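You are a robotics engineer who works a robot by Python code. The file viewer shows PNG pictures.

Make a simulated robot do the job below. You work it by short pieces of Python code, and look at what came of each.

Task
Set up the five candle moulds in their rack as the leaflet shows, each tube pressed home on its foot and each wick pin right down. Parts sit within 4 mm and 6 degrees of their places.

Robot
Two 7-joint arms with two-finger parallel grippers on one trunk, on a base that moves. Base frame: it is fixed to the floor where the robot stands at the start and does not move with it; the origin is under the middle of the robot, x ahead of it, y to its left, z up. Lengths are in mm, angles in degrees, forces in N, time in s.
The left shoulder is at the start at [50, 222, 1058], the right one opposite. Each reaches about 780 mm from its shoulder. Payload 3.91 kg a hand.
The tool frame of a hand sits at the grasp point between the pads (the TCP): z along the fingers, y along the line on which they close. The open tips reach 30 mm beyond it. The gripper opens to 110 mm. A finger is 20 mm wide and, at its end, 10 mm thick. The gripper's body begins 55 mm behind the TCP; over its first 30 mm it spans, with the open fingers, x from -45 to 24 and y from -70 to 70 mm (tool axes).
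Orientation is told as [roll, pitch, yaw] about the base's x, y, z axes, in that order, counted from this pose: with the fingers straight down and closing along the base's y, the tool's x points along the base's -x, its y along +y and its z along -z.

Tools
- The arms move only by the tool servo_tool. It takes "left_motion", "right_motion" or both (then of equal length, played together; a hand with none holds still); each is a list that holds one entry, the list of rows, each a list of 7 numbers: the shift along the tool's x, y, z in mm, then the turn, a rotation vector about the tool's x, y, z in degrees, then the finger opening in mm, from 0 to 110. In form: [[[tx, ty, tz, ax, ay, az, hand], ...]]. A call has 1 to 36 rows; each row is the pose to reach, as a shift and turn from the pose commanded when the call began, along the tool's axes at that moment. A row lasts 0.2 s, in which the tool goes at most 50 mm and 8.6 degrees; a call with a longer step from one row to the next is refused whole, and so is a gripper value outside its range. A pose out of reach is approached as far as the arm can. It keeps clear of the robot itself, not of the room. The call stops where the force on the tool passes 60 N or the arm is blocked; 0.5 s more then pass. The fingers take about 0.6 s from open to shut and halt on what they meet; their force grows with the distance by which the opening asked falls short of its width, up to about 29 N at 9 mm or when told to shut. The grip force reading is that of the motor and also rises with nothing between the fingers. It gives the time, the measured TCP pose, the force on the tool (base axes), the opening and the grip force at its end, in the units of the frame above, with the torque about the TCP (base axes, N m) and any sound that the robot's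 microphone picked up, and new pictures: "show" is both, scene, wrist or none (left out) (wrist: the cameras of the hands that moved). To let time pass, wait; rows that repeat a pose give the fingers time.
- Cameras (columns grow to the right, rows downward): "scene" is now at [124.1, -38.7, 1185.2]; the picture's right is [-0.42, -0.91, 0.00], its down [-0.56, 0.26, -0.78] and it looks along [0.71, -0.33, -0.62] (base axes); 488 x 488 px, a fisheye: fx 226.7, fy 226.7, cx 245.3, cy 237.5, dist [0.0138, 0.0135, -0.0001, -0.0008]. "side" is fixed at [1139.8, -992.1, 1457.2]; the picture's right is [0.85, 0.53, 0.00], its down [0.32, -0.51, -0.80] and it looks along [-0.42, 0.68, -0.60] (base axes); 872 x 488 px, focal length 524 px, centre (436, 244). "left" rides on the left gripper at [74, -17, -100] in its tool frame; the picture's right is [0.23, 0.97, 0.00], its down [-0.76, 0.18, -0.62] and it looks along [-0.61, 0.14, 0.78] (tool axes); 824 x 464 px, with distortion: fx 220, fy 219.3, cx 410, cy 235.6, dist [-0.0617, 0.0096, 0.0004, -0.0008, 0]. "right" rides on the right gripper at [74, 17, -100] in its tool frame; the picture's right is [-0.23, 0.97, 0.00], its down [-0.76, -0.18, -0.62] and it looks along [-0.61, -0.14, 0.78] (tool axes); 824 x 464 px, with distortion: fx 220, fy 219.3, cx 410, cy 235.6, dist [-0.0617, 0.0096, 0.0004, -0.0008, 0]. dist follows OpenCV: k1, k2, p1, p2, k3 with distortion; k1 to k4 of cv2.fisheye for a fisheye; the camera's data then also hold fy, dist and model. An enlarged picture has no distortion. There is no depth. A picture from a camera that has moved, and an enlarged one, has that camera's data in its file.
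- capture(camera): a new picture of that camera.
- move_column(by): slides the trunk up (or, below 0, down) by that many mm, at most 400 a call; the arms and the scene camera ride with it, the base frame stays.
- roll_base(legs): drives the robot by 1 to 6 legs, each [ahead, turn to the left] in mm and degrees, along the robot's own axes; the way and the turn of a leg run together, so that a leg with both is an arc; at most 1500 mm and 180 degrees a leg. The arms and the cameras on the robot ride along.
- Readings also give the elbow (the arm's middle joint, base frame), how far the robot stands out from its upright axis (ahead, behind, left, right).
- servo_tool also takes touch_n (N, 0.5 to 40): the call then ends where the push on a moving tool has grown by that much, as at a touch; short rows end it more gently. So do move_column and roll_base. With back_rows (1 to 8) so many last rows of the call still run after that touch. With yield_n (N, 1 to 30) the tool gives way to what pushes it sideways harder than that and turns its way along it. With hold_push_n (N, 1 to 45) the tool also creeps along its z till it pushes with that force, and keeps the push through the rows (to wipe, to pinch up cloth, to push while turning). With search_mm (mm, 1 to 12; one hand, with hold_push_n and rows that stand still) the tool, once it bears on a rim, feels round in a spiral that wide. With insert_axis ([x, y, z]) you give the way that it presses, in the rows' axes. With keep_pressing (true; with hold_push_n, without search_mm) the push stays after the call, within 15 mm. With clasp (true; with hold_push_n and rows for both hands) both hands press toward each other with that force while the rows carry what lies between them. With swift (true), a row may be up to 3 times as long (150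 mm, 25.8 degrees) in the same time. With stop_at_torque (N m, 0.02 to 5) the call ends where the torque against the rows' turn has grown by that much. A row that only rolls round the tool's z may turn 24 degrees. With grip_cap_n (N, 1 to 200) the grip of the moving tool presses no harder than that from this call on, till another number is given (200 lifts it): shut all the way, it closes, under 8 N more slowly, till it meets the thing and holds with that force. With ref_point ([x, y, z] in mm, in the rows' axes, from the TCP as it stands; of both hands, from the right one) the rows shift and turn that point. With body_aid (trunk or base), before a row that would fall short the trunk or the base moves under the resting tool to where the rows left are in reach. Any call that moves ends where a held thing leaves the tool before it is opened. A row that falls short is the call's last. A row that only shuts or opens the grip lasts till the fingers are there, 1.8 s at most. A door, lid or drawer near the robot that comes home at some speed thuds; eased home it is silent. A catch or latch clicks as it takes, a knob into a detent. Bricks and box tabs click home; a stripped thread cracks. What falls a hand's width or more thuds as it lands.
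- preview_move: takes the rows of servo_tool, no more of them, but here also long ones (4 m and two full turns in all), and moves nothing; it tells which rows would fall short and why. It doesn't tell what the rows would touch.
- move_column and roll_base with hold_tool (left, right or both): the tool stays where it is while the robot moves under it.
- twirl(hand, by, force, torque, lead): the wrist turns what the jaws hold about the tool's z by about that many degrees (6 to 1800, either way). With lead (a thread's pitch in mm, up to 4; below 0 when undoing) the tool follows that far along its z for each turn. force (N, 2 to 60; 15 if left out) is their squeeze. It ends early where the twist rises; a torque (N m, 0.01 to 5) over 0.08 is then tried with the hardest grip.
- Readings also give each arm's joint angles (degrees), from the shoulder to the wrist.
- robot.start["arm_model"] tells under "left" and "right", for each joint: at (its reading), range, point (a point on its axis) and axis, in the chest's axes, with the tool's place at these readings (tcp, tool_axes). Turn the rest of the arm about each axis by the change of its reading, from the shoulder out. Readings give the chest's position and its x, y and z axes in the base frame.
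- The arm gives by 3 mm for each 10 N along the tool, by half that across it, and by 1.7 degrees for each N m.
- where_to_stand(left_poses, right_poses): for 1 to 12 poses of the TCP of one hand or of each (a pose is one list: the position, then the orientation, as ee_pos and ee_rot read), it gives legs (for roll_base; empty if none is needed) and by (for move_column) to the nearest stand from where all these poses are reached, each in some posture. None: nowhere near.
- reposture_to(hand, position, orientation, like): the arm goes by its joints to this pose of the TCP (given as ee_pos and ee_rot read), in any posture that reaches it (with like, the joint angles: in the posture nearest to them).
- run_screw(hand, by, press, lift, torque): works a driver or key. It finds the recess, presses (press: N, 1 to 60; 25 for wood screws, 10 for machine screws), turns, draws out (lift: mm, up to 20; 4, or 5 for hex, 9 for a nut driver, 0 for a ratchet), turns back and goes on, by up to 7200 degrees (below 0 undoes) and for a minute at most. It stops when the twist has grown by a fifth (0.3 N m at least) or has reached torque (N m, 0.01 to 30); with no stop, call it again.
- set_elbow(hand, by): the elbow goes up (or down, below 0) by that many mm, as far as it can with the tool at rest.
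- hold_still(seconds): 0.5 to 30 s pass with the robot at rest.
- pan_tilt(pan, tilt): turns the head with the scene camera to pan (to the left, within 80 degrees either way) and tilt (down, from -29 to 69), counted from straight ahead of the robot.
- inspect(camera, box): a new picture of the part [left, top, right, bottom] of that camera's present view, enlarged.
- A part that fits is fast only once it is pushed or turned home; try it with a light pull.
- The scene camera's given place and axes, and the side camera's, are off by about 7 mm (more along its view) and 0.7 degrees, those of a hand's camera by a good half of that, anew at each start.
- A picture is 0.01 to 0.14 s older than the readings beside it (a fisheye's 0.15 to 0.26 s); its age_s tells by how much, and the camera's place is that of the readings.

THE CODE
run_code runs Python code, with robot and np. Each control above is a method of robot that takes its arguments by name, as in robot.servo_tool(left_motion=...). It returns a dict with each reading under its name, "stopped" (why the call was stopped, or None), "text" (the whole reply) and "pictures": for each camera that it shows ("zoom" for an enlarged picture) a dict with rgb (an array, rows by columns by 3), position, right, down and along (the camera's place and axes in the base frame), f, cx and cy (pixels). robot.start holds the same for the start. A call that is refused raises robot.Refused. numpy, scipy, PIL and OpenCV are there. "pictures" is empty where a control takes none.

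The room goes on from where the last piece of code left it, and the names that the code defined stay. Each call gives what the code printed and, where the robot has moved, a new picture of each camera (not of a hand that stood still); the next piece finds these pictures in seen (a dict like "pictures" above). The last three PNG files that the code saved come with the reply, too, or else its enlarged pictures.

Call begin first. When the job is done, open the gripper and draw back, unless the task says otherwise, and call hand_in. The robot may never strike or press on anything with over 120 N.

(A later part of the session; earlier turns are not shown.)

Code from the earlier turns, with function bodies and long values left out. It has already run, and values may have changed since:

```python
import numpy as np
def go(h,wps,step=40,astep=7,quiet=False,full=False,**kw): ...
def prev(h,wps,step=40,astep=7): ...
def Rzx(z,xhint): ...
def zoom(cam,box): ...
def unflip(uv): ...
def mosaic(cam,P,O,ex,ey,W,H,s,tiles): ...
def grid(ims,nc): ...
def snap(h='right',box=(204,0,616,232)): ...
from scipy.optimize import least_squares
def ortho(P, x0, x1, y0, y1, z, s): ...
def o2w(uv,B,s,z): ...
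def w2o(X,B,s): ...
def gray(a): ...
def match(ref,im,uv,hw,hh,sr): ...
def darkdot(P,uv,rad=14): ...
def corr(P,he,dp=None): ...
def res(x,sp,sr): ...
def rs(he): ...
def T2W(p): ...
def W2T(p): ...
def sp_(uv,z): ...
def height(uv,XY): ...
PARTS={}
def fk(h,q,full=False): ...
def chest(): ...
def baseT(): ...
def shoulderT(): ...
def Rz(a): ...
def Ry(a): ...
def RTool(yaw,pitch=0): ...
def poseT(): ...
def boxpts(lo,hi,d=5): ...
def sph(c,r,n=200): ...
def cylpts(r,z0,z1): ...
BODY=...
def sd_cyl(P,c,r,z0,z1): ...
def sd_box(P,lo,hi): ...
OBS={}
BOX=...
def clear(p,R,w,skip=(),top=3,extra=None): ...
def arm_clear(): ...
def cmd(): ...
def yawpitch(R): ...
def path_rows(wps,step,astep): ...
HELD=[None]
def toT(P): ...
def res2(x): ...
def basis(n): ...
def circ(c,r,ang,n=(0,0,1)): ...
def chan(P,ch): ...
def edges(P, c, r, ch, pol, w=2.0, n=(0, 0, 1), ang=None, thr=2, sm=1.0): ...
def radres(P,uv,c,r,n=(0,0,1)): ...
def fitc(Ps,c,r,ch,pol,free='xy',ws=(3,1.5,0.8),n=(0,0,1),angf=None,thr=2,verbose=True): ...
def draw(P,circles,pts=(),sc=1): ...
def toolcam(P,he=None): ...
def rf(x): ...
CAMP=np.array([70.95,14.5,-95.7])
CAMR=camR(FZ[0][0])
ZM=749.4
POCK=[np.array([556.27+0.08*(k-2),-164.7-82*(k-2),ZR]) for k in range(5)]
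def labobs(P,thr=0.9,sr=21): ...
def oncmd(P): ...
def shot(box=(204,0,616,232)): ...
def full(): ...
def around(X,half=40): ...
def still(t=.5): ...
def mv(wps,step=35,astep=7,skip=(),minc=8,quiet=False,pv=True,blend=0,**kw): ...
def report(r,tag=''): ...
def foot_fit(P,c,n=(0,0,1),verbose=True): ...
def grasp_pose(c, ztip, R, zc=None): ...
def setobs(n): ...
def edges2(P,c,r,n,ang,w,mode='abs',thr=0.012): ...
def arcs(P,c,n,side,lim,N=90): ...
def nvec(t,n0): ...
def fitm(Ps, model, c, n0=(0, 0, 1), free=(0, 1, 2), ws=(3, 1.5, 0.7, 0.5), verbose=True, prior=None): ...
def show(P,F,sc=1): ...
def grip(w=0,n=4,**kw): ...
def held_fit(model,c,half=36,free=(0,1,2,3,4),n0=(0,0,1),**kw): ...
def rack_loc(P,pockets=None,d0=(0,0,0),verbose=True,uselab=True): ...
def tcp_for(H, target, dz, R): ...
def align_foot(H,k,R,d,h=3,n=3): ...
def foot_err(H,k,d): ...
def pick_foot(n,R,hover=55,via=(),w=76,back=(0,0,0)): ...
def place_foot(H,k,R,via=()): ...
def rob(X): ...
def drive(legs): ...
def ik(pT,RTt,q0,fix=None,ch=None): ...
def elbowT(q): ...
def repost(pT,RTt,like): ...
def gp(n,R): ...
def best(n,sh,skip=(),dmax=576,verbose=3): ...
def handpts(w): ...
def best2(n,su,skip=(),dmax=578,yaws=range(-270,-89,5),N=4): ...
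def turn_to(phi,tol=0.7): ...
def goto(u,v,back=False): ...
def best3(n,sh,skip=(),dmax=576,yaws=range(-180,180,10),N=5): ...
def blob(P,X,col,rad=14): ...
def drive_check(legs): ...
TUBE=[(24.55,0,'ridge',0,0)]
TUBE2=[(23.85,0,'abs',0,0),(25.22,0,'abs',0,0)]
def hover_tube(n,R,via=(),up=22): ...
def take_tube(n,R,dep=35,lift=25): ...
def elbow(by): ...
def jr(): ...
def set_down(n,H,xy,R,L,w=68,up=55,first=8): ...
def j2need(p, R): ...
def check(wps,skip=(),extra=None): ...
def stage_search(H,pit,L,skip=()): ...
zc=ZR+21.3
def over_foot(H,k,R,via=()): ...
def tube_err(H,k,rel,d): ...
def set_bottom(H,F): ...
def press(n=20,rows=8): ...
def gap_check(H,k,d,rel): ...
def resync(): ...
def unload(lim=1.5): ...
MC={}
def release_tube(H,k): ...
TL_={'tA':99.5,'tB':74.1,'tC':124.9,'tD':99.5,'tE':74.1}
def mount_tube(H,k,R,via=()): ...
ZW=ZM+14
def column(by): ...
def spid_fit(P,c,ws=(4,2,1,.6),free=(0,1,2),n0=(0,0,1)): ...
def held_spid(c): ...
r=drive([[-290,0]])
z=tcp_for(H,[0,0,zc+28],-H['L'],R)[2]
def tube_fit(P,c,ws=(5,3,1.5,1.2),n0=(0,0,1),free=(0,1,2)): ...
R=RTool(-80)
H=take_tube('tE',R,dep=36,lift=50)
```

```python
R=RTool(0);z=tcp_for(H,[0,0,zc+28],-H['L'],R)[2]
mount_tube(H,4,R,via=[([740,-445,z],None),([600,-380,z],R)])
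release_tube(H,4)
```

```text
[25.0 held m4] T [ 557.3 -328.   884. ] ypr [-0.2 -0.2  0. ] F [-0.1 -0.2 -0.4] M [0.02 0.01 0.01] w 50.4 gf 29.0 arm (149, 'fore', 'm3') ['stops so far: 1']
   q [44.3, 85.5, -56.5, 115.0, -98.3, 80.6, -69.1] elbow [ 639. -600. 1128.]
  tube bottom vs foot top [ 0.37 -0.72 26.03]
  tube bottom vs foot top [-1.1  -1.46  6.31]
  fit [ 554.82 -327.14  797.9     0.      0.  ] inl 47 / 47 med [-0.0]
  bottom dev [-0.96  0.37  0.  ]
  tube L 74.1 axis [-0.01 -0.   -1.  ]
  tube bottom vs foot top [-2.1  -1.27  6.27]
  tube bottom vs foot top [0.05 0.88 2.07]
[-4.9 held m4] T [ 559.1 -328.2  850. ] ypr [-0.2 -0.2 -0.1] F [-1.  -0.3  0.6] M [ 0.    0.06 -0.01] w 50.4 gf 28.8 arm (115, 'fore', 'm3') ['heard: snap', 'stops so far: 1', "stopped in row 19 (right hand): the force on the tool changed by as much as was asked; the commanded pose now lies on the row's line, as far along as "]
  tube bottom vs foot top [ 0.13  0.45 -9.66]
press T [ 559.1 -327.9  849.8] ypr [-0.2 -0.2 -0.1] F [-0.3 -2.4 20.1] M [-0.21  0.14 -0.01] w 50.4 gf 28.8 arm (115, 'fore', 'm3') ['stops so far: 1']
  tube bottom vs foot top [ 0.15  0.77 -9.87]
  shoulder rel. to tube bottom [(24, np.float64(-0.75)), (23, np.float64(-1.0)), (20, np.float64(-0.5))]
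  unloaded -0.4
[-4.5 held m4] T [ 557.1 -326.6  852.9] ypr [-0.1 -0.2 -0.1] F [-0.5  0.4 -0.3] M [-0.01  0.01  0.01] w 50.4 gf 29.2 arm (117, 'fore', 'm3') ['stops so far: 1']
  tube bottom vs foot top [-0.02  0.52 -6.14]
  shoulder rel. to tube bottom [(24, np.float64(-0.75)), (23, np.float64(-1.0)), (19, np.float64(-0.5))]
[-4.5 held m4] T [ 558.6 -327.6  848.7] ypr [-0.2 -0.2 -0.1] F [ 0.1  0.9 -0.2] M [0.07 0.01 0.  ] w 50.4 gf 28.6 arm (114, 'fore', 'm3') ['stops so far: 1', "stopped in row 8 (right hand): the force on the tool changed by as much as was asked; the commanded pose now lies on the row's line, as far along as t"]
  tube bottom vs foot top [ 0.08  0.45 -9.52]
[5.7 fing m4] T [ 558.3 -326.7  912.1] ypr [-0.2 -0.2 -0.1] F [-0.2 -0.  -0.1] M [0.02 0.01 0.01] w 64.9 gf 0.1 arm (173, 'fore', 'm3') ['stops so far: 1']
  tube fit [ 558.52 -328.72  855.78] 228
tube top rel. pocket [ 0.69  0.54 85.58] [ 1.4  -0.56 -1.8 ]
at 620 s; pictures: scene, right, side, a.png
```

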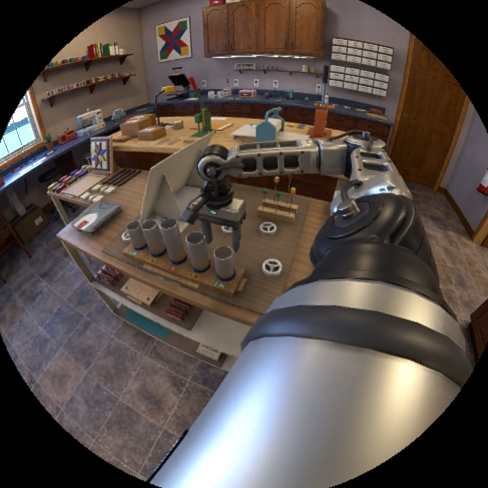

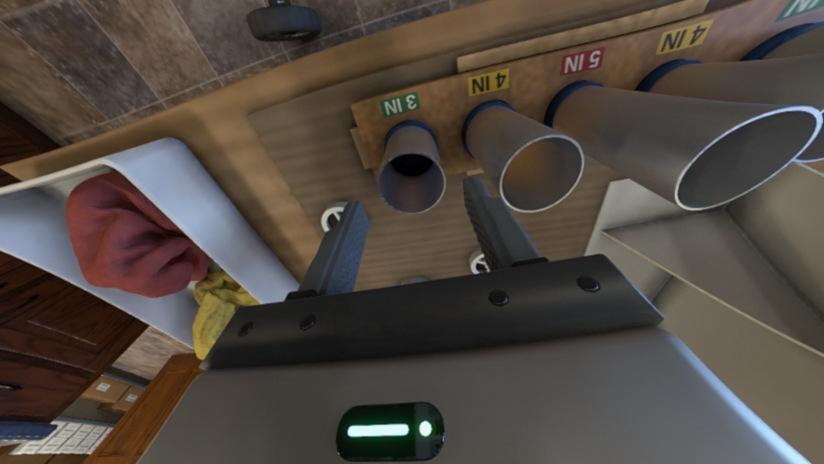

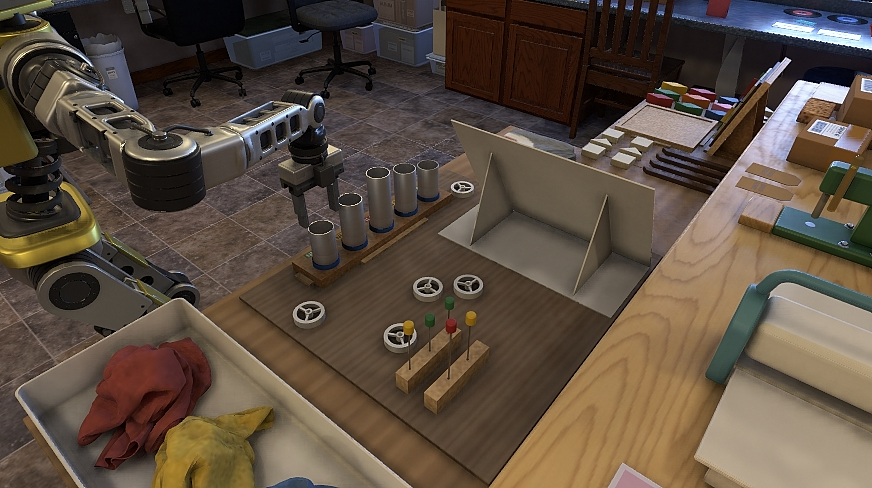

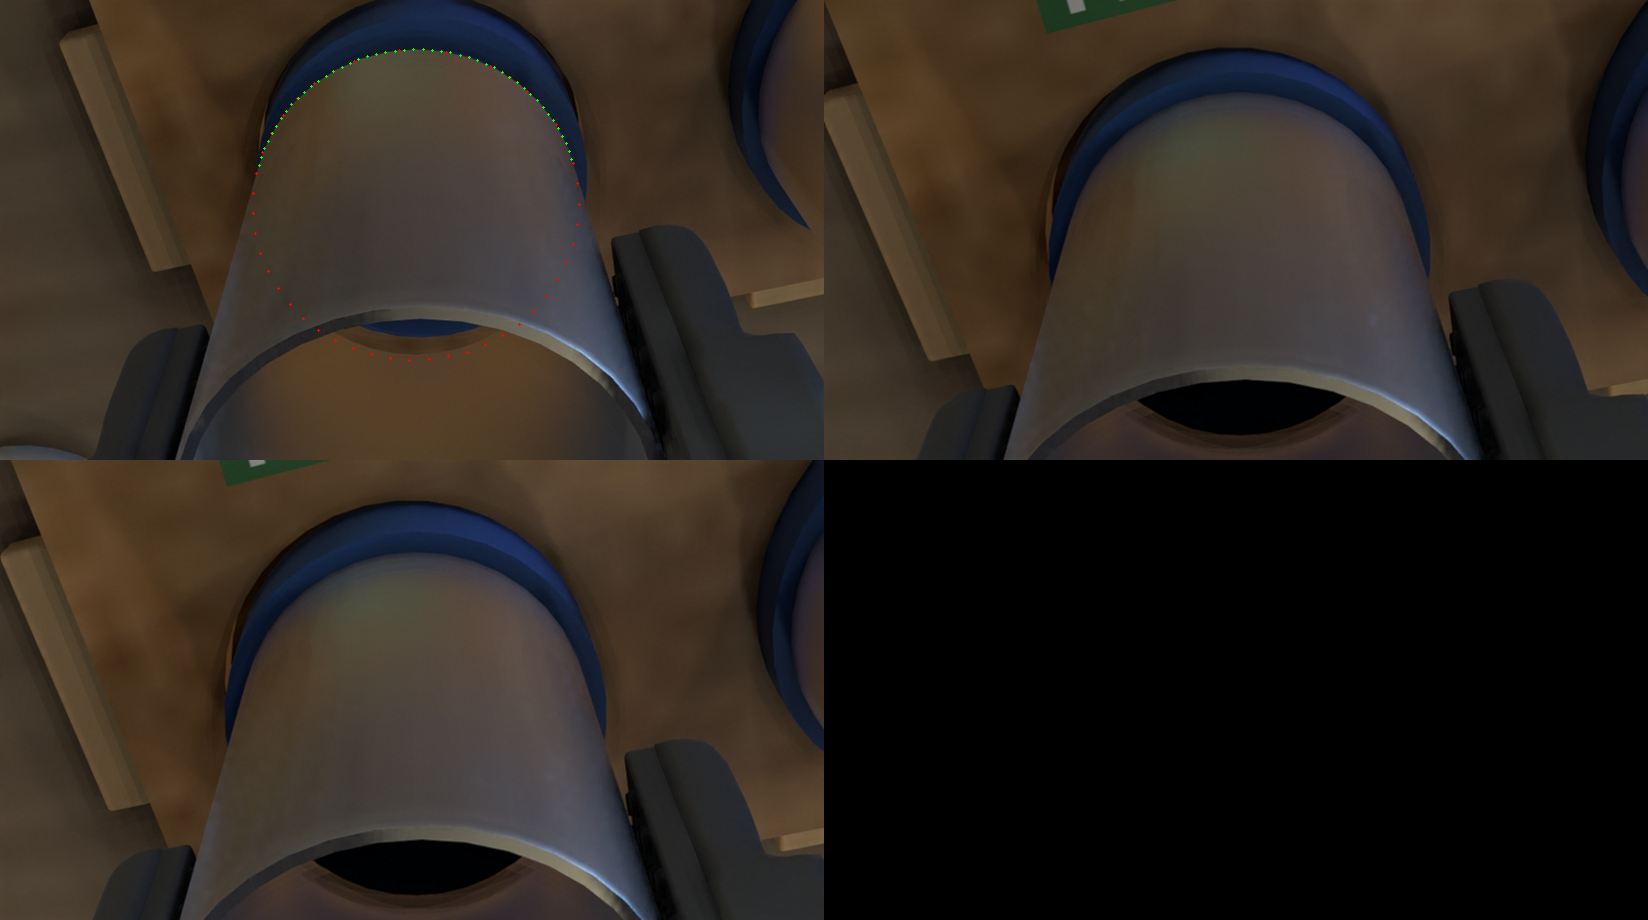

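```python
import types
names=[k for k,v in globals().items() if isinstance(v,types.FunctionType) and not k.startswith('_')]
print(names)
print(PARTS); print(OBS); print(BOX); print(HELD); print(MC); print(cmd()); print(baseT(), shoulderT())
```

```text
['camR', 'ray', 'proj', 'tri', 'onz', 'rpy2R', 'R2rpy', 'upd', 'pose', 'rows_to', 'brief', 'go', 'prev', 'Rzx', 'zoom', 'unflip', 'mosaic', 'grid', 'snap', 'least_squares', 'ortho', 'o2w', 'w2o', 'gray', 'match', 'darkdot', 'corr', 'res', 'rs', 'T2W', 'W2T', 'sp_', 'height', 'fk', 'chest', 'baseT', 'shoulderT', 'Rz', 'Ry', 'RTool', 'poseT', 'boxpts', 'sph', 'cylpts', 'handpts', 'sd_cyl', 'sd_box', 'clear', 'arm_clear', 'cmd', 'yawpitch', 'path_rows', 'check', 'report', 'mv', 'toT', 'shot', 'labobs', 'res2', 'map_coordinates', 'gaussian_filter1d', 'basis', 'circ', 'chan', 'edges', 'radres', 'fitc', 'draw', 'full', 'around', 'toolcam', 'rf', 'oncmd', 'still', 'foot_fit', 'grasp_pose', 'setobs', 'edges2', 'arcs', 'nvec', 'fitm', 'show', 'grip', 'held_fit', 'rack_loc', 'tcp_for', 'align_foot', 'foot_err', 'pick_foot', 'place_foot', 'column', 'rob', 'drive', 'ik', 'elbowT', 'repost', 'gp', 'best', 'best2', 'turn_to', 'goto', 'best3', 'blob', 'drive_check', 'tube_fit', 'hover_tube', 'take_tube', 'elbow', 'jr', 'set_down', 'j2need', 'stage_search', 'over_foot', 'tube_err', 'set_bottom', 'press', 'gap_check', 'resync', 'unload', 'release_tube', 'mount_tube', 'spid_fit', 'held_spid']
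{'f1': array([ 708. , -283.4,  769.5]), 'f2': array([ 719.25, -382.76,  769.5 ]), 'f3': array([ 925.81, -211.63,  769.5 ]), 'f4': array([ 924.53, -239.9 ,  769.5 ]), 'f5': array([1036.68, -374.64,  769.5 ]), 'w1': array([590.85,  97.91, 769.  ]), 'w2': array([ 763.35, -246.6 ,  769.  ]), 'w3': array([ 640.62, -446.1 ,  769.  ]), 'w4': array([ 808.85, -377.69,  769.  ]), 'w5': array([ 820., -190.,  769.]), 'tA': array([ 547.01, -441.42,  852.72]), 'tB': array([ 748.75, -151.38,  823.23]), 'tC': array([ 837.89, -153.69,  874.49]), 'tD': array([ 673.04, -226.97,  848.75]), 'tE': array([ 769.74, -450.06,  823.24]), 'pY1': array([ 886.5, -436. ,  897. ]), 'pG1': array([ 885., -385.,  871.]), 'pG2': array([ 882., -333.,  869.]), 'pR': array([ 947.5, -411. ,  921. ]), 'pY2': array([ 946. , -360.6,  896. ])}
{'w1': (array([590.85,  97.91]), 29.5, 749.4, 768.4), 'w2': (array([ 763.35, -246.6 ]), 29.5, 749.4, 768.4), 'w3': (array([ 640.62, -446.1 ]), 29.5, 749.4, 768.4), 'w4': (array([ 808.85, -377.69]), 29.5, 749.4, 768.4), 'pY1': (array([ 886.5, -436. ]), 8.5, 749.4, np.float64(899.0)), 'pG1': (array([ 885., -385.]), 8.5, 749.4, np.float64(873.0)), 'pG2': (array([ 882., -333.]), 8.5, 749.4, np.float64(871.0)), 'pR': (array([ 947.5, -411. ]), 8.5, 749.4, np.float64(923.0)), 'pY2': (array([ 946. , -360.6]), 8.5, 749.4, np.float64(898.0)), 'm3': (array([ 556.35, -246.7 ]), 25.6, 772.0, 883.6999999999999), 'm4': (array([ 556.43, -328.7 ]), 25.6, 772.0, 858.3), 'm2': (array([ 556.27, -164.7 ]), 25.6, 772.0, 909.3), 'm0': (array([556.11,  -0.7 ]), 25.6, 772.0, 858.3), 'm1': (array([556.19, -82.7 ]), 25.6, 772.0, 883.6999999999999), 'w5': (array([ 820., -190.]), 29.5, 749.4, 768.4)}
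{'b1': ([870, -455, 749.4], [896, -312, 784]), 'b2': ([930, -455, 749.4], [957, -312, 784]), 'rack': ([503, -374, 749.4], [593, 44, 772.0]), 'table': ([450, -882, 0], [1100, 500, 749.4]), 'counter': ([1114, -700, 0], [1800, 1200, 905]), 'tub': ([465, -875, 749.4], [1100, -598, 835]), 'lbase': ([656, -92, 751], [1082, 105, 755])}
[None]
{0: array([ 1.  ,  0.26, 84.93]), 1: array([  0.88,   1.22, 110.69]), 2: array([  1.21,   0.73, 136.34]), 3: array([  1.03,  -0.74, 110.99]), 4: array([ 0.69,  0.54, 85.58])}
(array([ 559.08, -327.94,  910.3 ]), array([[-1.,  0.,  0.],
       [ 0.,  1., -0.],
       [-0., -0., -1.]]))
[ 113.5  -607.93   81.48] [ 340.66 -591.41 1145.7 ]
at 620 s; pictures: none, as the robot has not moved
```

```python
Sc=robot.capture(camera='scene'); Sd=robot.capture(camera='side')
from PIL import Image
Image.fromarray(Sd['pictures']['side']['rgb']).save('side.png'); Image.fromarray(Sc['pictures']['scene']['rgb']).save('scene.png')
```

```text
at 620 s; pictures: side.png, scene.png
```

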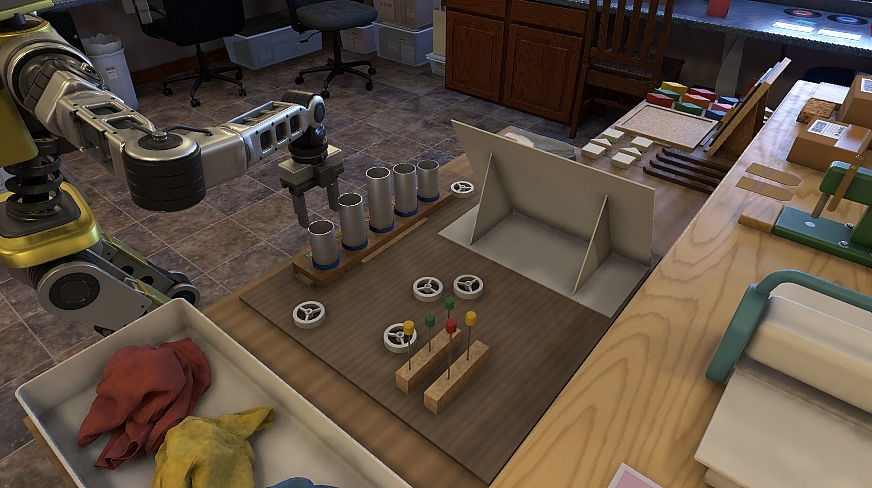

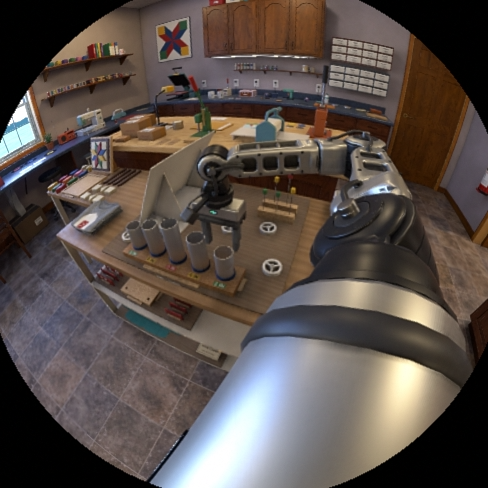

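```python
print(CAMP,CAMR); print({k:(v.min(0),v.max(0)) for k,v in BODY.items()})
```

```text
[ 70.95  14.5  -95.7 ] [[-0.22 -0.76 -0.61]
 [ 0.97 -0.18 -0.14]
 [ 0.   -0.62  0.78]]
{'body': (array([ -25.,  -57., -118.]), array([ 25.,  57., -55.])), 'box': (array([ -45.,  -20., -108.]), array([-24.,  20., -56.])), 'wrist': (array([ -57.77,  -57.99, -247.81]), array([  57.76,   57.68, -118.  ])), 'cam': (array([  55.31,   -9.95, -141.86]), array([112.98,  47.78, -84.14]))}
at 620 s; pictures: none, as the robot has not moved
```

```python
R=RTool(0)
c=np.r_[PARTS['w3'][:2],ZW]
mv([(np.array([575,-360,925.]),R,74),(np.array([c[0],c[1],900.]),R),(np.array([c[0],c[1],ZW+30+25]),R)],step=20,blend=.4);jr()
still();P=around(c,38);F=spid_fit(P,c)
Image.fromarray(grid([show(P,F),P['rgb']],2)).save('a.png')
```

```text
[19.4 fing m3] T [ 639.5 -444.3  818.5] ypr [ 0.3 -0.2  0. ] F [ 0.1 -0.3  0.4] M [-0.    0.03  0.  ] w 74.5 gf 0.0 arm (141, 'fore', 'm4') ['stops so far: 1']
   q [36.1, 104.9, -75.7, 112.2, -93.2, 49.9, -88.5] elbow [ 625. -665. 1196.]
  fit [ 638.33 -443.3   761.07    0.      0.  ] inl 225 / 239 med [-0.06, 0.16]
  spoke 66.2 cover 46.0
at 623 s; pictures: scene, right, side, a.png
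```

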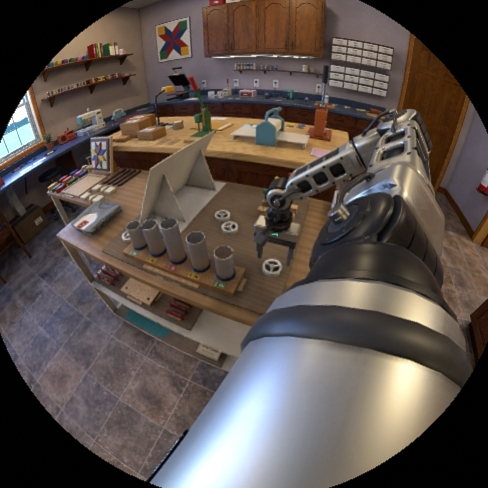

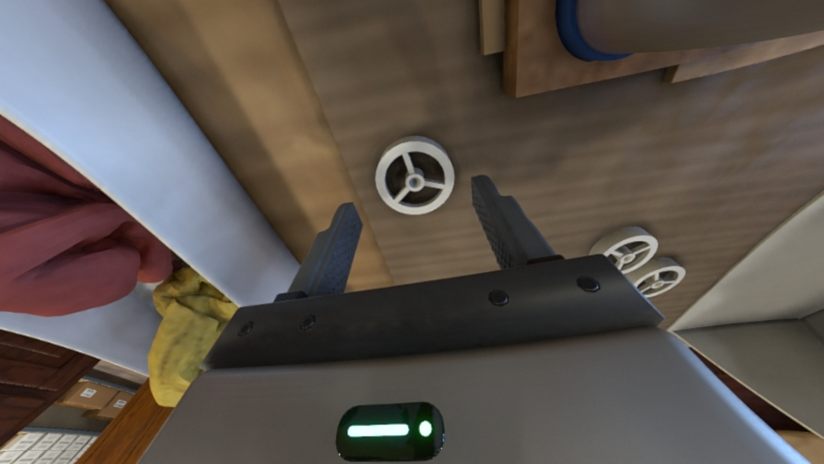

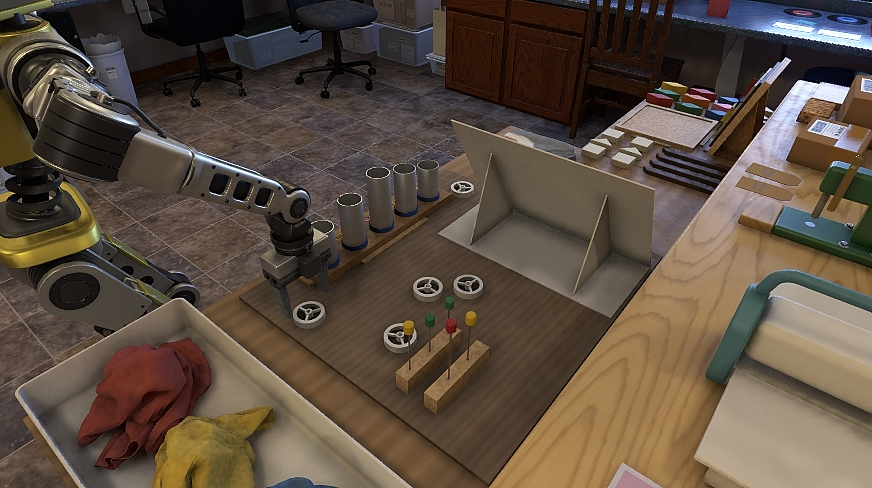

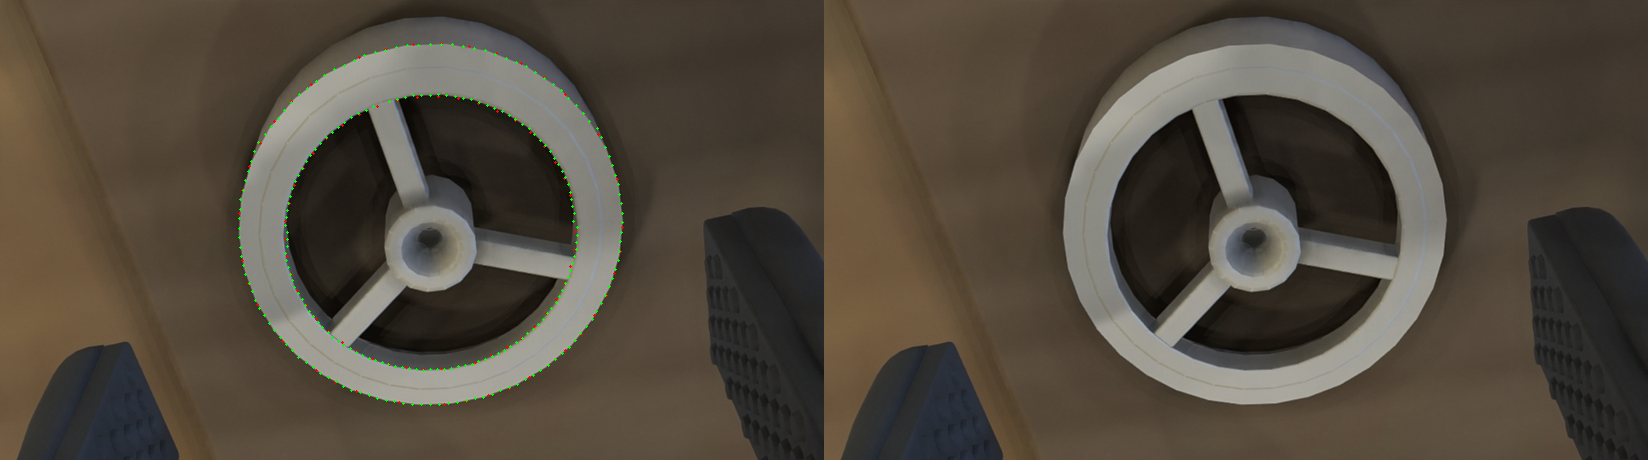

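```python
def take_spid(n,c,yaw,pitch=0,ztip=4.5,w=74):
    R=RTool(yaw,pitch)
    mv([(grasp_pose(c,ZW+10,R,ZM+9),R,w)],step=10,minc=3,blend=.4)
    still();P=around(c,38);F=spid_fit(P,c);c=F['c'];print('  spoke rel. tool',((F['spoke']-yaw)%120).round(1))
    r=mv([(grasp_pose(c,ZM+ztip,R,ZM+9),R)],step=3,minc=1,skip=(n,),touch_n=4);assert not r['stopped']
    del OBS[n];r=grip(0);assert 55<r['right_width']<60
    mv([(cmd()[0]+[0,0,25],None)],step=6,minc=-5)
    H=held_spid(c+[0,0,25]);H['yaw0']=yaw
    Image.fromarray(grid([show(P,F),show(H['P'],H)],2)).save('a.png');return H
H=take_spid('w3',F['c'],36.2);jr()
```

```text
[6.3 fing w3] T [ 638.6 -441.8  802.7] ypr [36.4  0.2  0.2] F [0.9 0.7 1. ] M [0.01 0.   0.02] w 74.5 gf 0.1 arm (127, 'fore', 'm4') ['stops so far: 1']
  fit [ 637.48 -442.76  762.77    0.      0.  ] inl 212 / 239 med [-0.06, 0.17]
  spoke 66.5 cover 46.0
  spoke rel. tool 30.3
[4.5 fing table] T [ 636.9 -444.   783.1] ypr [36.3  0.3  0.3] F [-0.4 -0.5  0.2] M [0.01 0.   0.03] w 74.5 gf 0.1 arm (113, 'fore', 'm4') ['stops so far: 1']
[4.5 fing table] T [ 636.5 -444.   783. ] ypr [36.1 -0.2  0.2] F [-0.8 -0.7  0.1] M [ 0.02 -0.01  0.02] w 56.7 gf 28.6 arm (112, 'fore', 'm4') ['stops so far: 1']
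[17.0 fing table] T [ 637.1 -442.6  809.9] ypr [36.1 -0.2  0.2] F [ 0.4  0.6 -0.6] M [-0.03 -0.01  0.01] w 56.7 gf 28.9 arm (131, 'fore', 'm4') ['stops so far: 1']
  fit [ 638.51 -442.15  787.54    0.09    0.2 ] inl 197 / 240 med [-0.06, 0.17]
  spoke 66.2 cover 46.0
  held [-1.19 -0.12 21.36] [-0.  0. -1.]
   q [36.1, 103.7, -76.6, 111.8, -94.1, 48.9, -123.6] elbow [ 628. -660. 1189.]
at 630 s; pictures: scene, right, side, a.png
```

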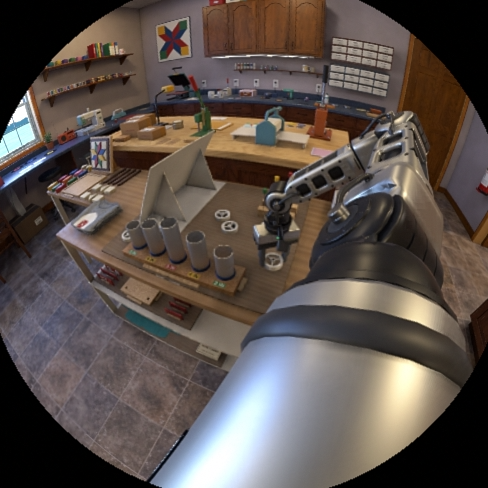

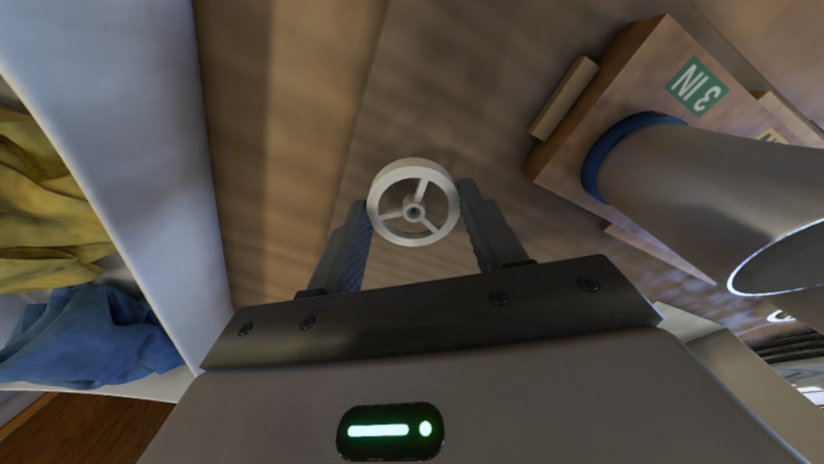

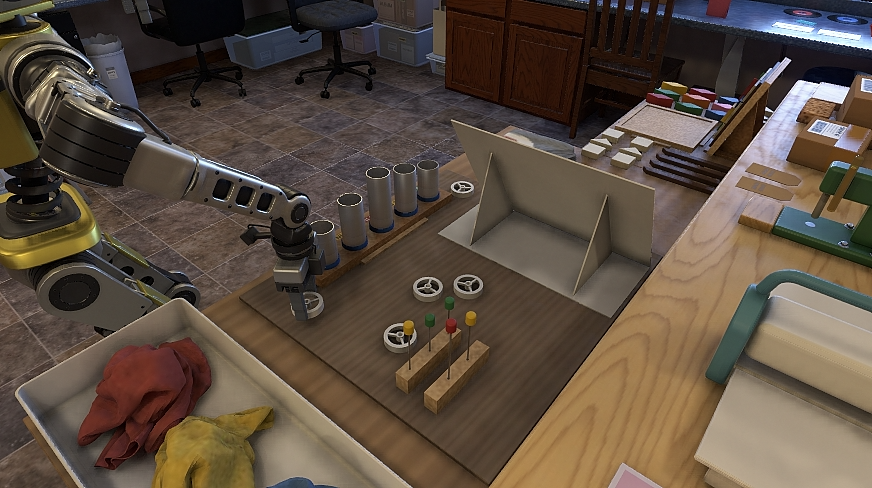

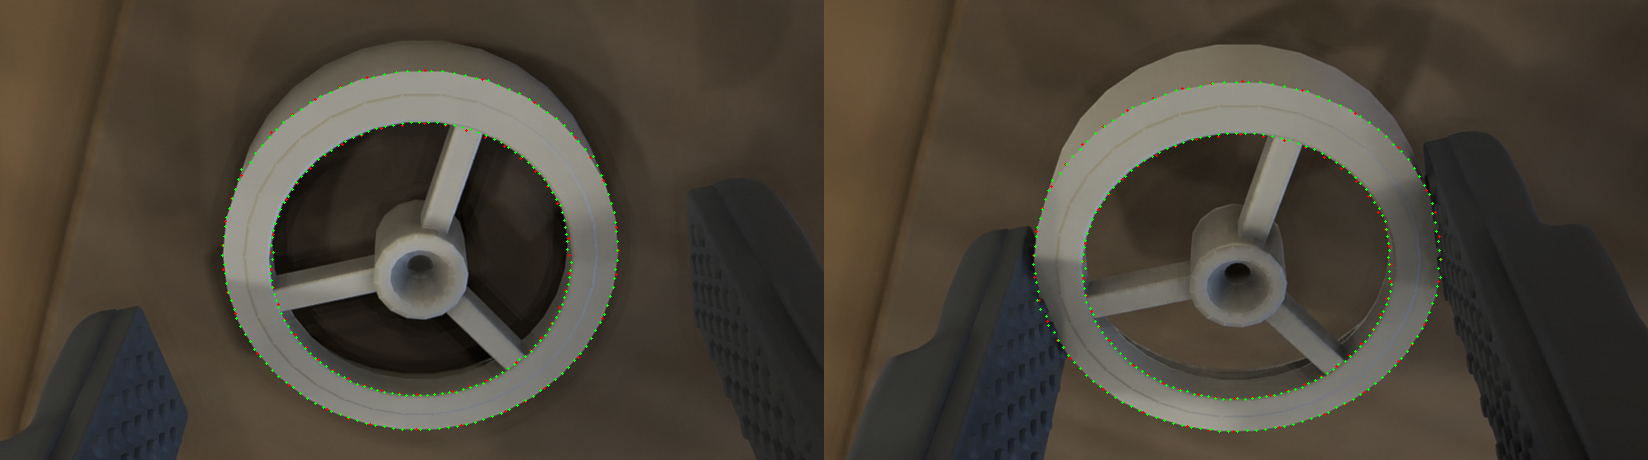

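```python
def TOP(k): return POCK[k]+MC[k]
R=RTool(0);k=4
mv([(np.r_[cmd()[0][:2],905],None),(tcp_for(H,TOP(k)+[44,0,25],-14,R),R)],step=18,blend=.4);jr()
still();P=around(TOP(k),36);Ft=tube_fit(P,TOP(k));Pw=shot();d=rack_loc(Pw,pockets=());rel=Ft['c']-POCK[k]-d;print(rel,MC[k])
H2=held_spid(cmd()[0]+R@H['ct'])
Image.fromarray(grid([show(P,Ft),Pw['rgb']],2)).save('a.png')
```

```text
[21.8 held m4] T [ 601.8 -325.6  918.1] ypr [0.1 0.2 0. ] F [ 0.1 -0.1 -0.7] M [0.03 0.   0.01] w 56.7 gf 29.3 arm (183, 'fore', 'm3') ['stops so far: 1']
   q [44.2, 88.9, -50.9, 108.7, -92.8, 83.8, -78.8] elbow [ 636. -615. 1140.]
  tube fit [ 556.55 -327.9   856.3 ] 222
  rack d [-0.36  0.06 -1.54] pockets [] labs [(0, [0.1, 0.0]), (1, [0.0, 0.0]), (2, [-0.1, -0.0]), (3, [-0.1, 0.0])]
[ 0.48  0.74 85.84] [ 0.69  0.54 85.58]
  fit [ 601.87 -327.12  896.77    0.45    0.18] inl 187 / 240 med [-0.06, 0.15]
  spoke 30.0 cover 41.0
  held [-1.17 -0.08 21.24] [-0.01  0.   -1.  ]
at 635 s; pictures: scene, right, side, a.png
```

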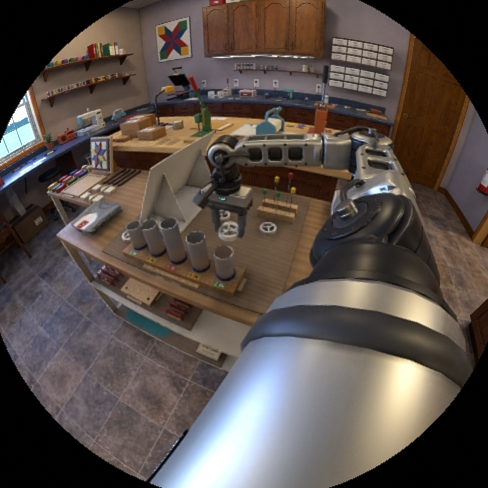

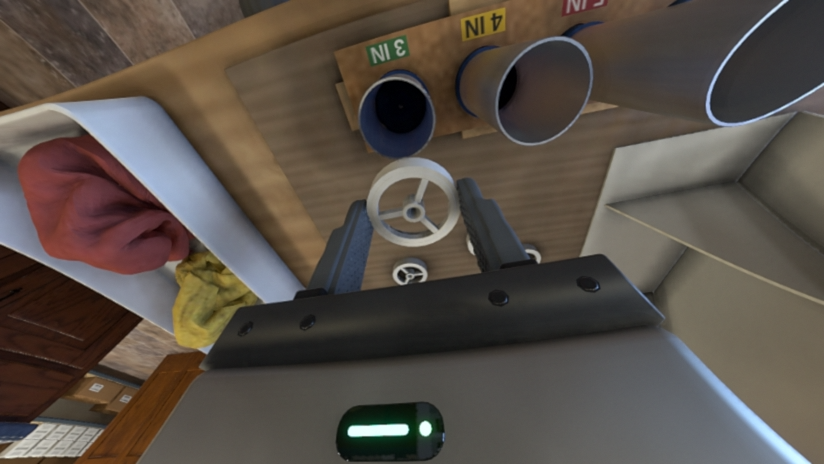

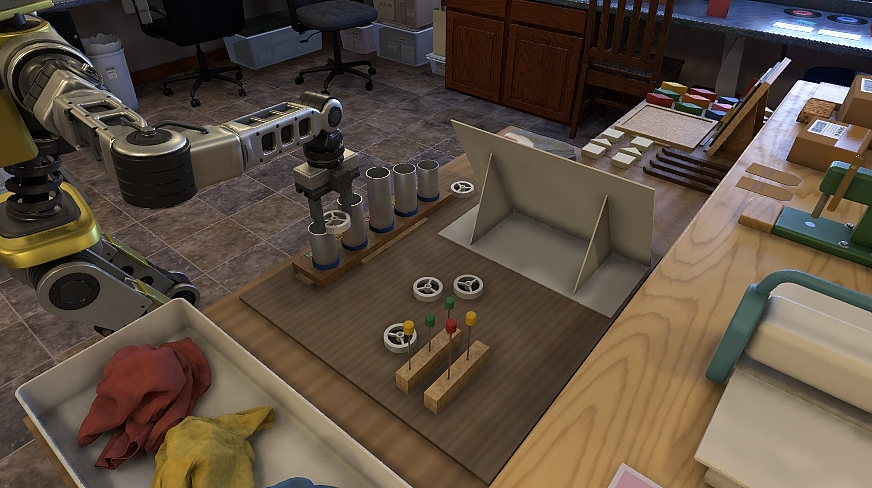

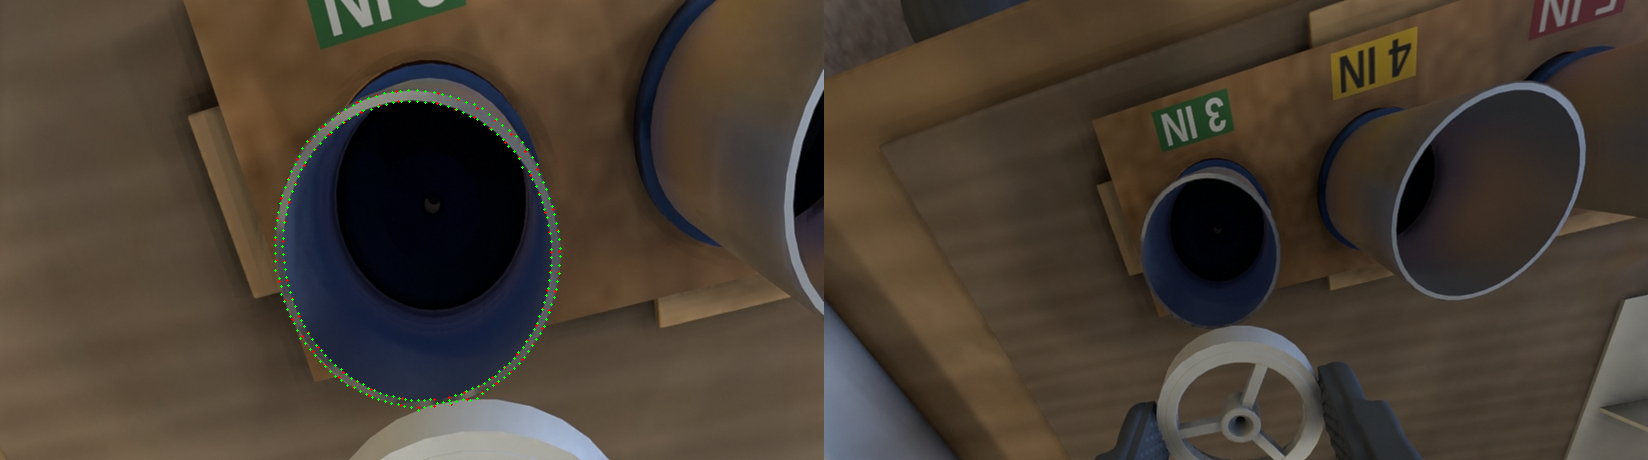

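```python
def vis(P,H,X,m=.7):
    p,R=P['cmd'];X=np.atleast_2d(X);cam=P['position'];c=p+R@H['ct'];n=R@H['nt'];s=R@H['st'];s=s-n*(s@n);s/=np.linalg.norm(s);b=np.cross(n,s);ok=np.ones(len(X),bool)
    for z in np.arange(5,-14.1,-1):
        t=((c+z*n-cam)@n)/((X-cam)@n);Q=cam+(X-cam)*t[:,None]-c;x,y=Q@s,Q@b;r=np.hypot(x,y);front=t<1
        hit=(r<7+m)&(z>-8)
        if z<=0:
            hit|=(r<29.3+m)&(r>(22.3 if z>=-4 else 25.6)-m)
            if z>=-4:
                for a in(0,120,240):
                    ca,sa=np.cos(np.radians(a)),np.sin(np.radians(a));hit|=(r<25)&(x*ca+y*sa>0)&(abs(-x*sa+y*ca)<2+m)
        ok&=~(hit&front)
    for t in np.linspace(.3,1,60):
        Q=(cam+(X-cam)*t-p)@R;ok&=~((abs(Q[:,0])<11)&(abs(Q[:,1])>27.5)&(abs(Q[:,1])<46)&(Q[:,2]<31))
    return ok
def tube_part(P,H,c,free=(0,1),ws=(1.5,.7,.5)):
    ang=np.linspace(0,2*np.pi,240,endpoint=False);best=None
    for d0 in[(0,0),(1,0),(-1,0),(0,1),(0,-1),(1,1),(1,-1),(-1,1),(-1,-1)]:
        x=np.array(c,float)+[*d0,0];fr=list(free)
        try:
            for w in(.65,.6,.5):
                E=[(r_,edges2(P,x,r_,(0,0,1),ang[vis(P,H,circ(x,r_,ang),1.0)],w,'abs',.008)) for r_ in(23.85,25.22)];E=[e for e in E if len(e[1])]
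                def f(y):
                    z=x.copy();z[fr]=y;return np.concatenate([radres(P,e,z,r_) for r_,e in E]+[(z-c)[2:]*.05])
                s_=least_squares(f,x[fr],loss='cauchy',f_scale=.1);x[fr]=s_.x
        except Exception as ex: continue
        inl=int((abs(f(x[fr]))<.15).sum())
        if best is None or inl>best['inl']: best=dict(c=x.copy(),inl=inl,N=int(vis(P,H,circ(x,24.5,ang),1.0).sum()*2),pts=np.concatenate([e for _,e in E]))
    return best
def spid_err(H,k,rel,d,free=(0,1),save=None):
    still();Pw=shot();d=rack_loc(Pw,pockets=(),d0=d,verbose=False);p,R=cmd();b=p+R@(H['ct']-14*H['nt']);t=POCK[k]+d+rel
    P=around([b+[0,0,14],t],34);F=tube_part(P,H,t,free)
    e=b-t;e2=b-F['c'] if F else e*np.nan
    print('  skirt vs tube: labels',e.round(2),' direct',e2.round(2),F and (F['inl'],F['N']))
    if save is not None: save.append(draw(P,[(F['c'],23.85),(F['c'],25.22)],F['pts']) if F else P['rgb']);save.append(P['rgb'])
    return e,e2,d
S=[]
mv([(tcp_for(H,Ft['c']+[0,0,25],-14,R),R)],step=10,minc=3);e,e2,d=spid_err(H,k,rel,d,(0,1,2),S)
mv([(cmd()[0]-e+[0,0,6],None)],step=5,minc=0);e,e2,d=spid_err(H,k,rel,d,(0,1),S)
Image.fromarray(grid(S,2)).save('a.png')
```

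```text
[23.3 held m4] T [ 554.8 -328.7  917.7] ypr [0.1 0.2 0. ] F [0.1 0.1 0. ] M [ 0.   -0.01 -0.01] w 56.7 gf 28.9 arm (179, 'fore', 'm3') ['stops so far: 1']
  skirt vs tube: labels [-0.98 -1.16 25.43]  direct [-1.09 -1.11 25.38] (172, 212)
[4.2 held m4] T [ 556.6 -328.4  897.4] ypr [0.1 0.2 0. ] F [-0.1 -0.6 -0.4] M [ 0.01 -0.01 -0.01] w 56.7 gf 28.8 arm (160, 'fore', 'm3') ['stops so far: 1']
  skirt vs tube: labels [ 0.37 -0.9   5.88]  direct [ 0.15 -0.9   5.88] (65, 98)
at 638 s; pictures: scene, right, side, a.png
```

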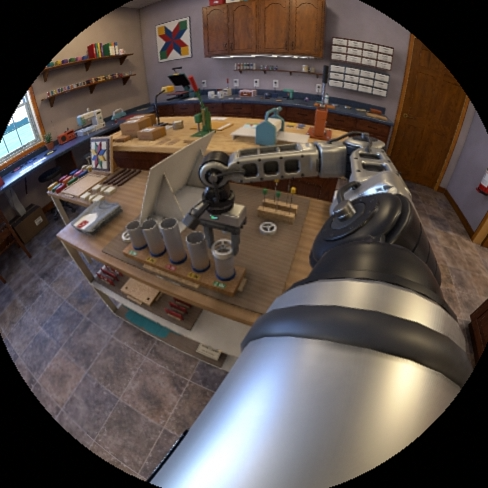

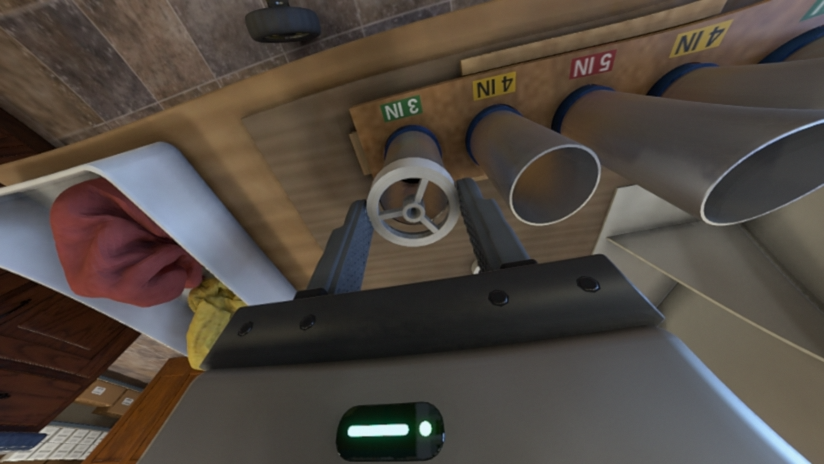

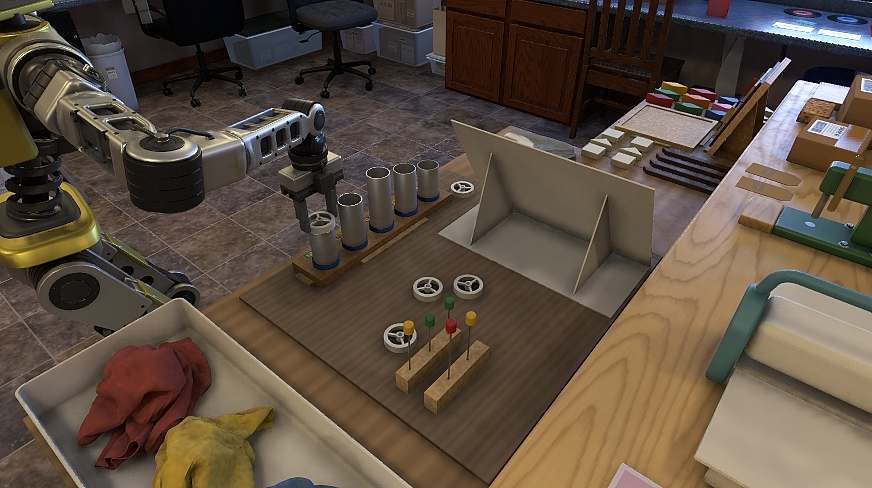

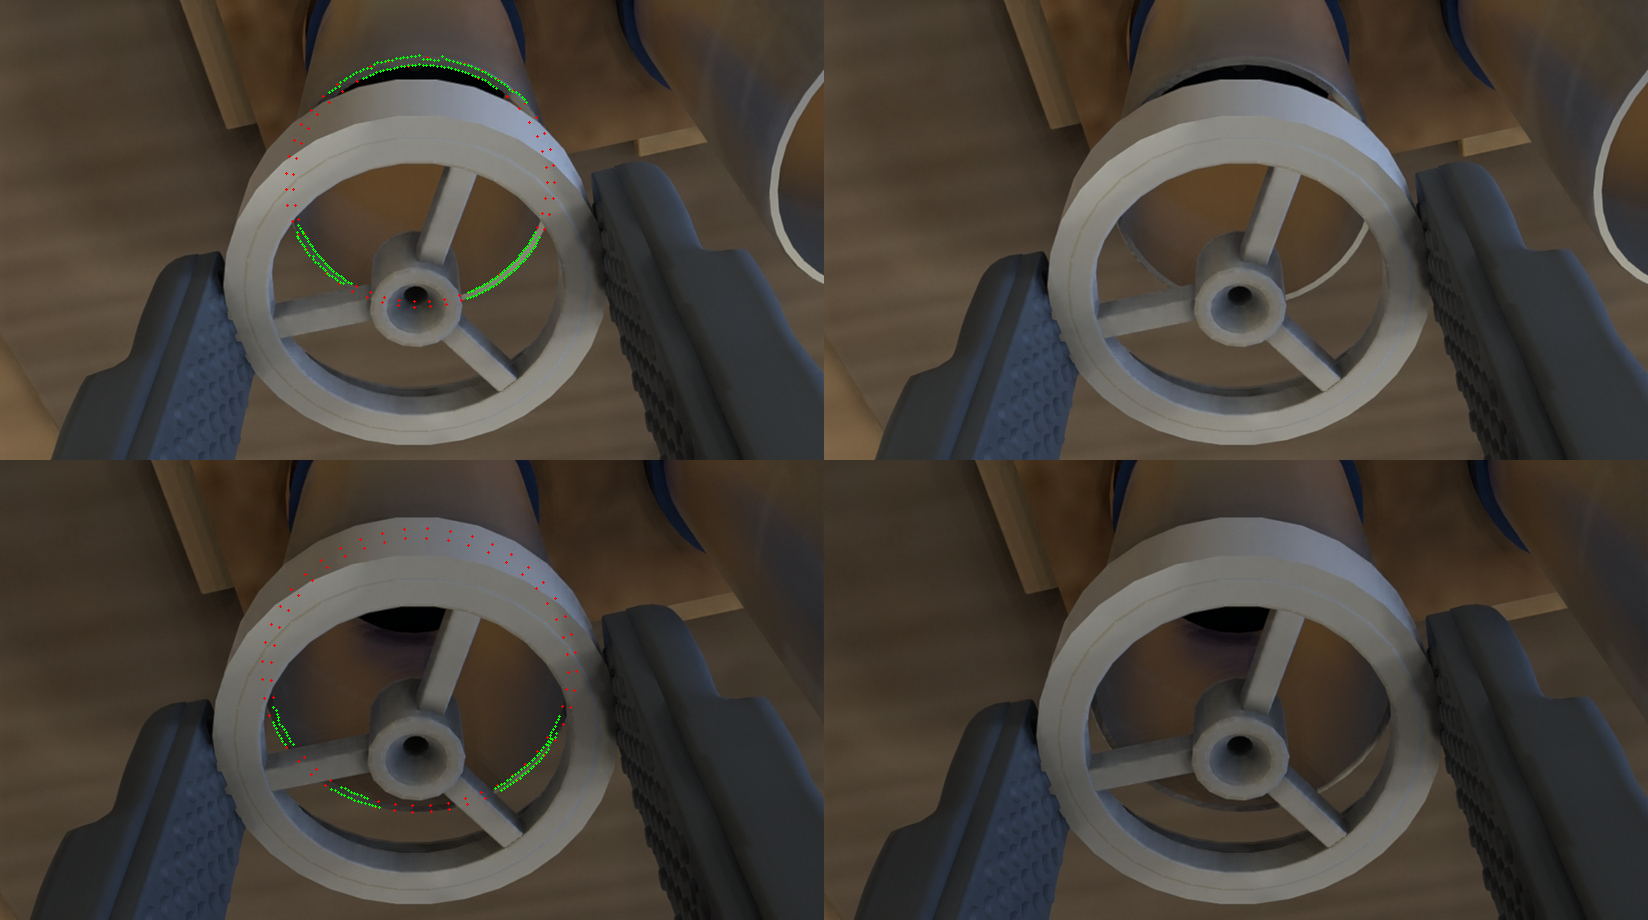

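```python
S=[]
for it in range(3):
    em=(e+e2)/2
    mv([(cmd()[0]-em+[0,0,2.5],None)],step=3,minc=-5,quiet=True);e,e2,d=spid_err(H,k,rel,d)
    if np.abs((e+e2)[:2]/2).max()<.45: break
em=(e+e2)/2
r=mv([(cmd()[0]-em+[0,0,-15],None)],step=.8,minc=-30,touch_n=3)
still();Pw=shot();d=rack_loc(Pw,pockets=(),d0=d,verbose=False);p,R=cmd();b=p+R@(H['ct']-14*H['nt']);print(b-POCK[k]-d-rel)
P=around(b+[0,0,14],36);Fs=spid_fit(P,b+[0,0,14],ws=(2,1,.6),free=(0,1,2,3,4));print(Fs['c']-POCK[k]-d-rel)
Image.fromarray(grid([P['rgb'],Pw['rgb']],2)).save('a.png')
```

```text
skirt vs tube: labels [-0.44  1.15  2.22]  direct [-0.84  1.26  2.22] (74, 132)
  skirt vs tube: labels [0.08 0.11 2.19]  direct [-0.18  0.12  2.19] (122, 136)
[-11.4 fing m4] T [ 556.7 -327.2  883.8] ypr [-0.1  0.3  0.1] F [-0.   0.9  0.6] M [ 0.06 -0.04  0.02] w 56.7 gf 29.1 arm (146, 'fore', 'm3') ['stops so far: 1', "stopped in row 17 (right hand): the force on the tool changed by as much as was asked; the commanded pose now lies on the row's line, as far along as "]
[-0.17 -0.59 -8.17]
  fit [ 557.48 -326.89  863.25    0.69    0.45] inl 199 / 237 med [-0.2, 0.08]
  spoke 29.8 cover 40.0
[-0.63 -0.36  6.64]
at 645 s; pictures: scene, right, side, a.png
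```

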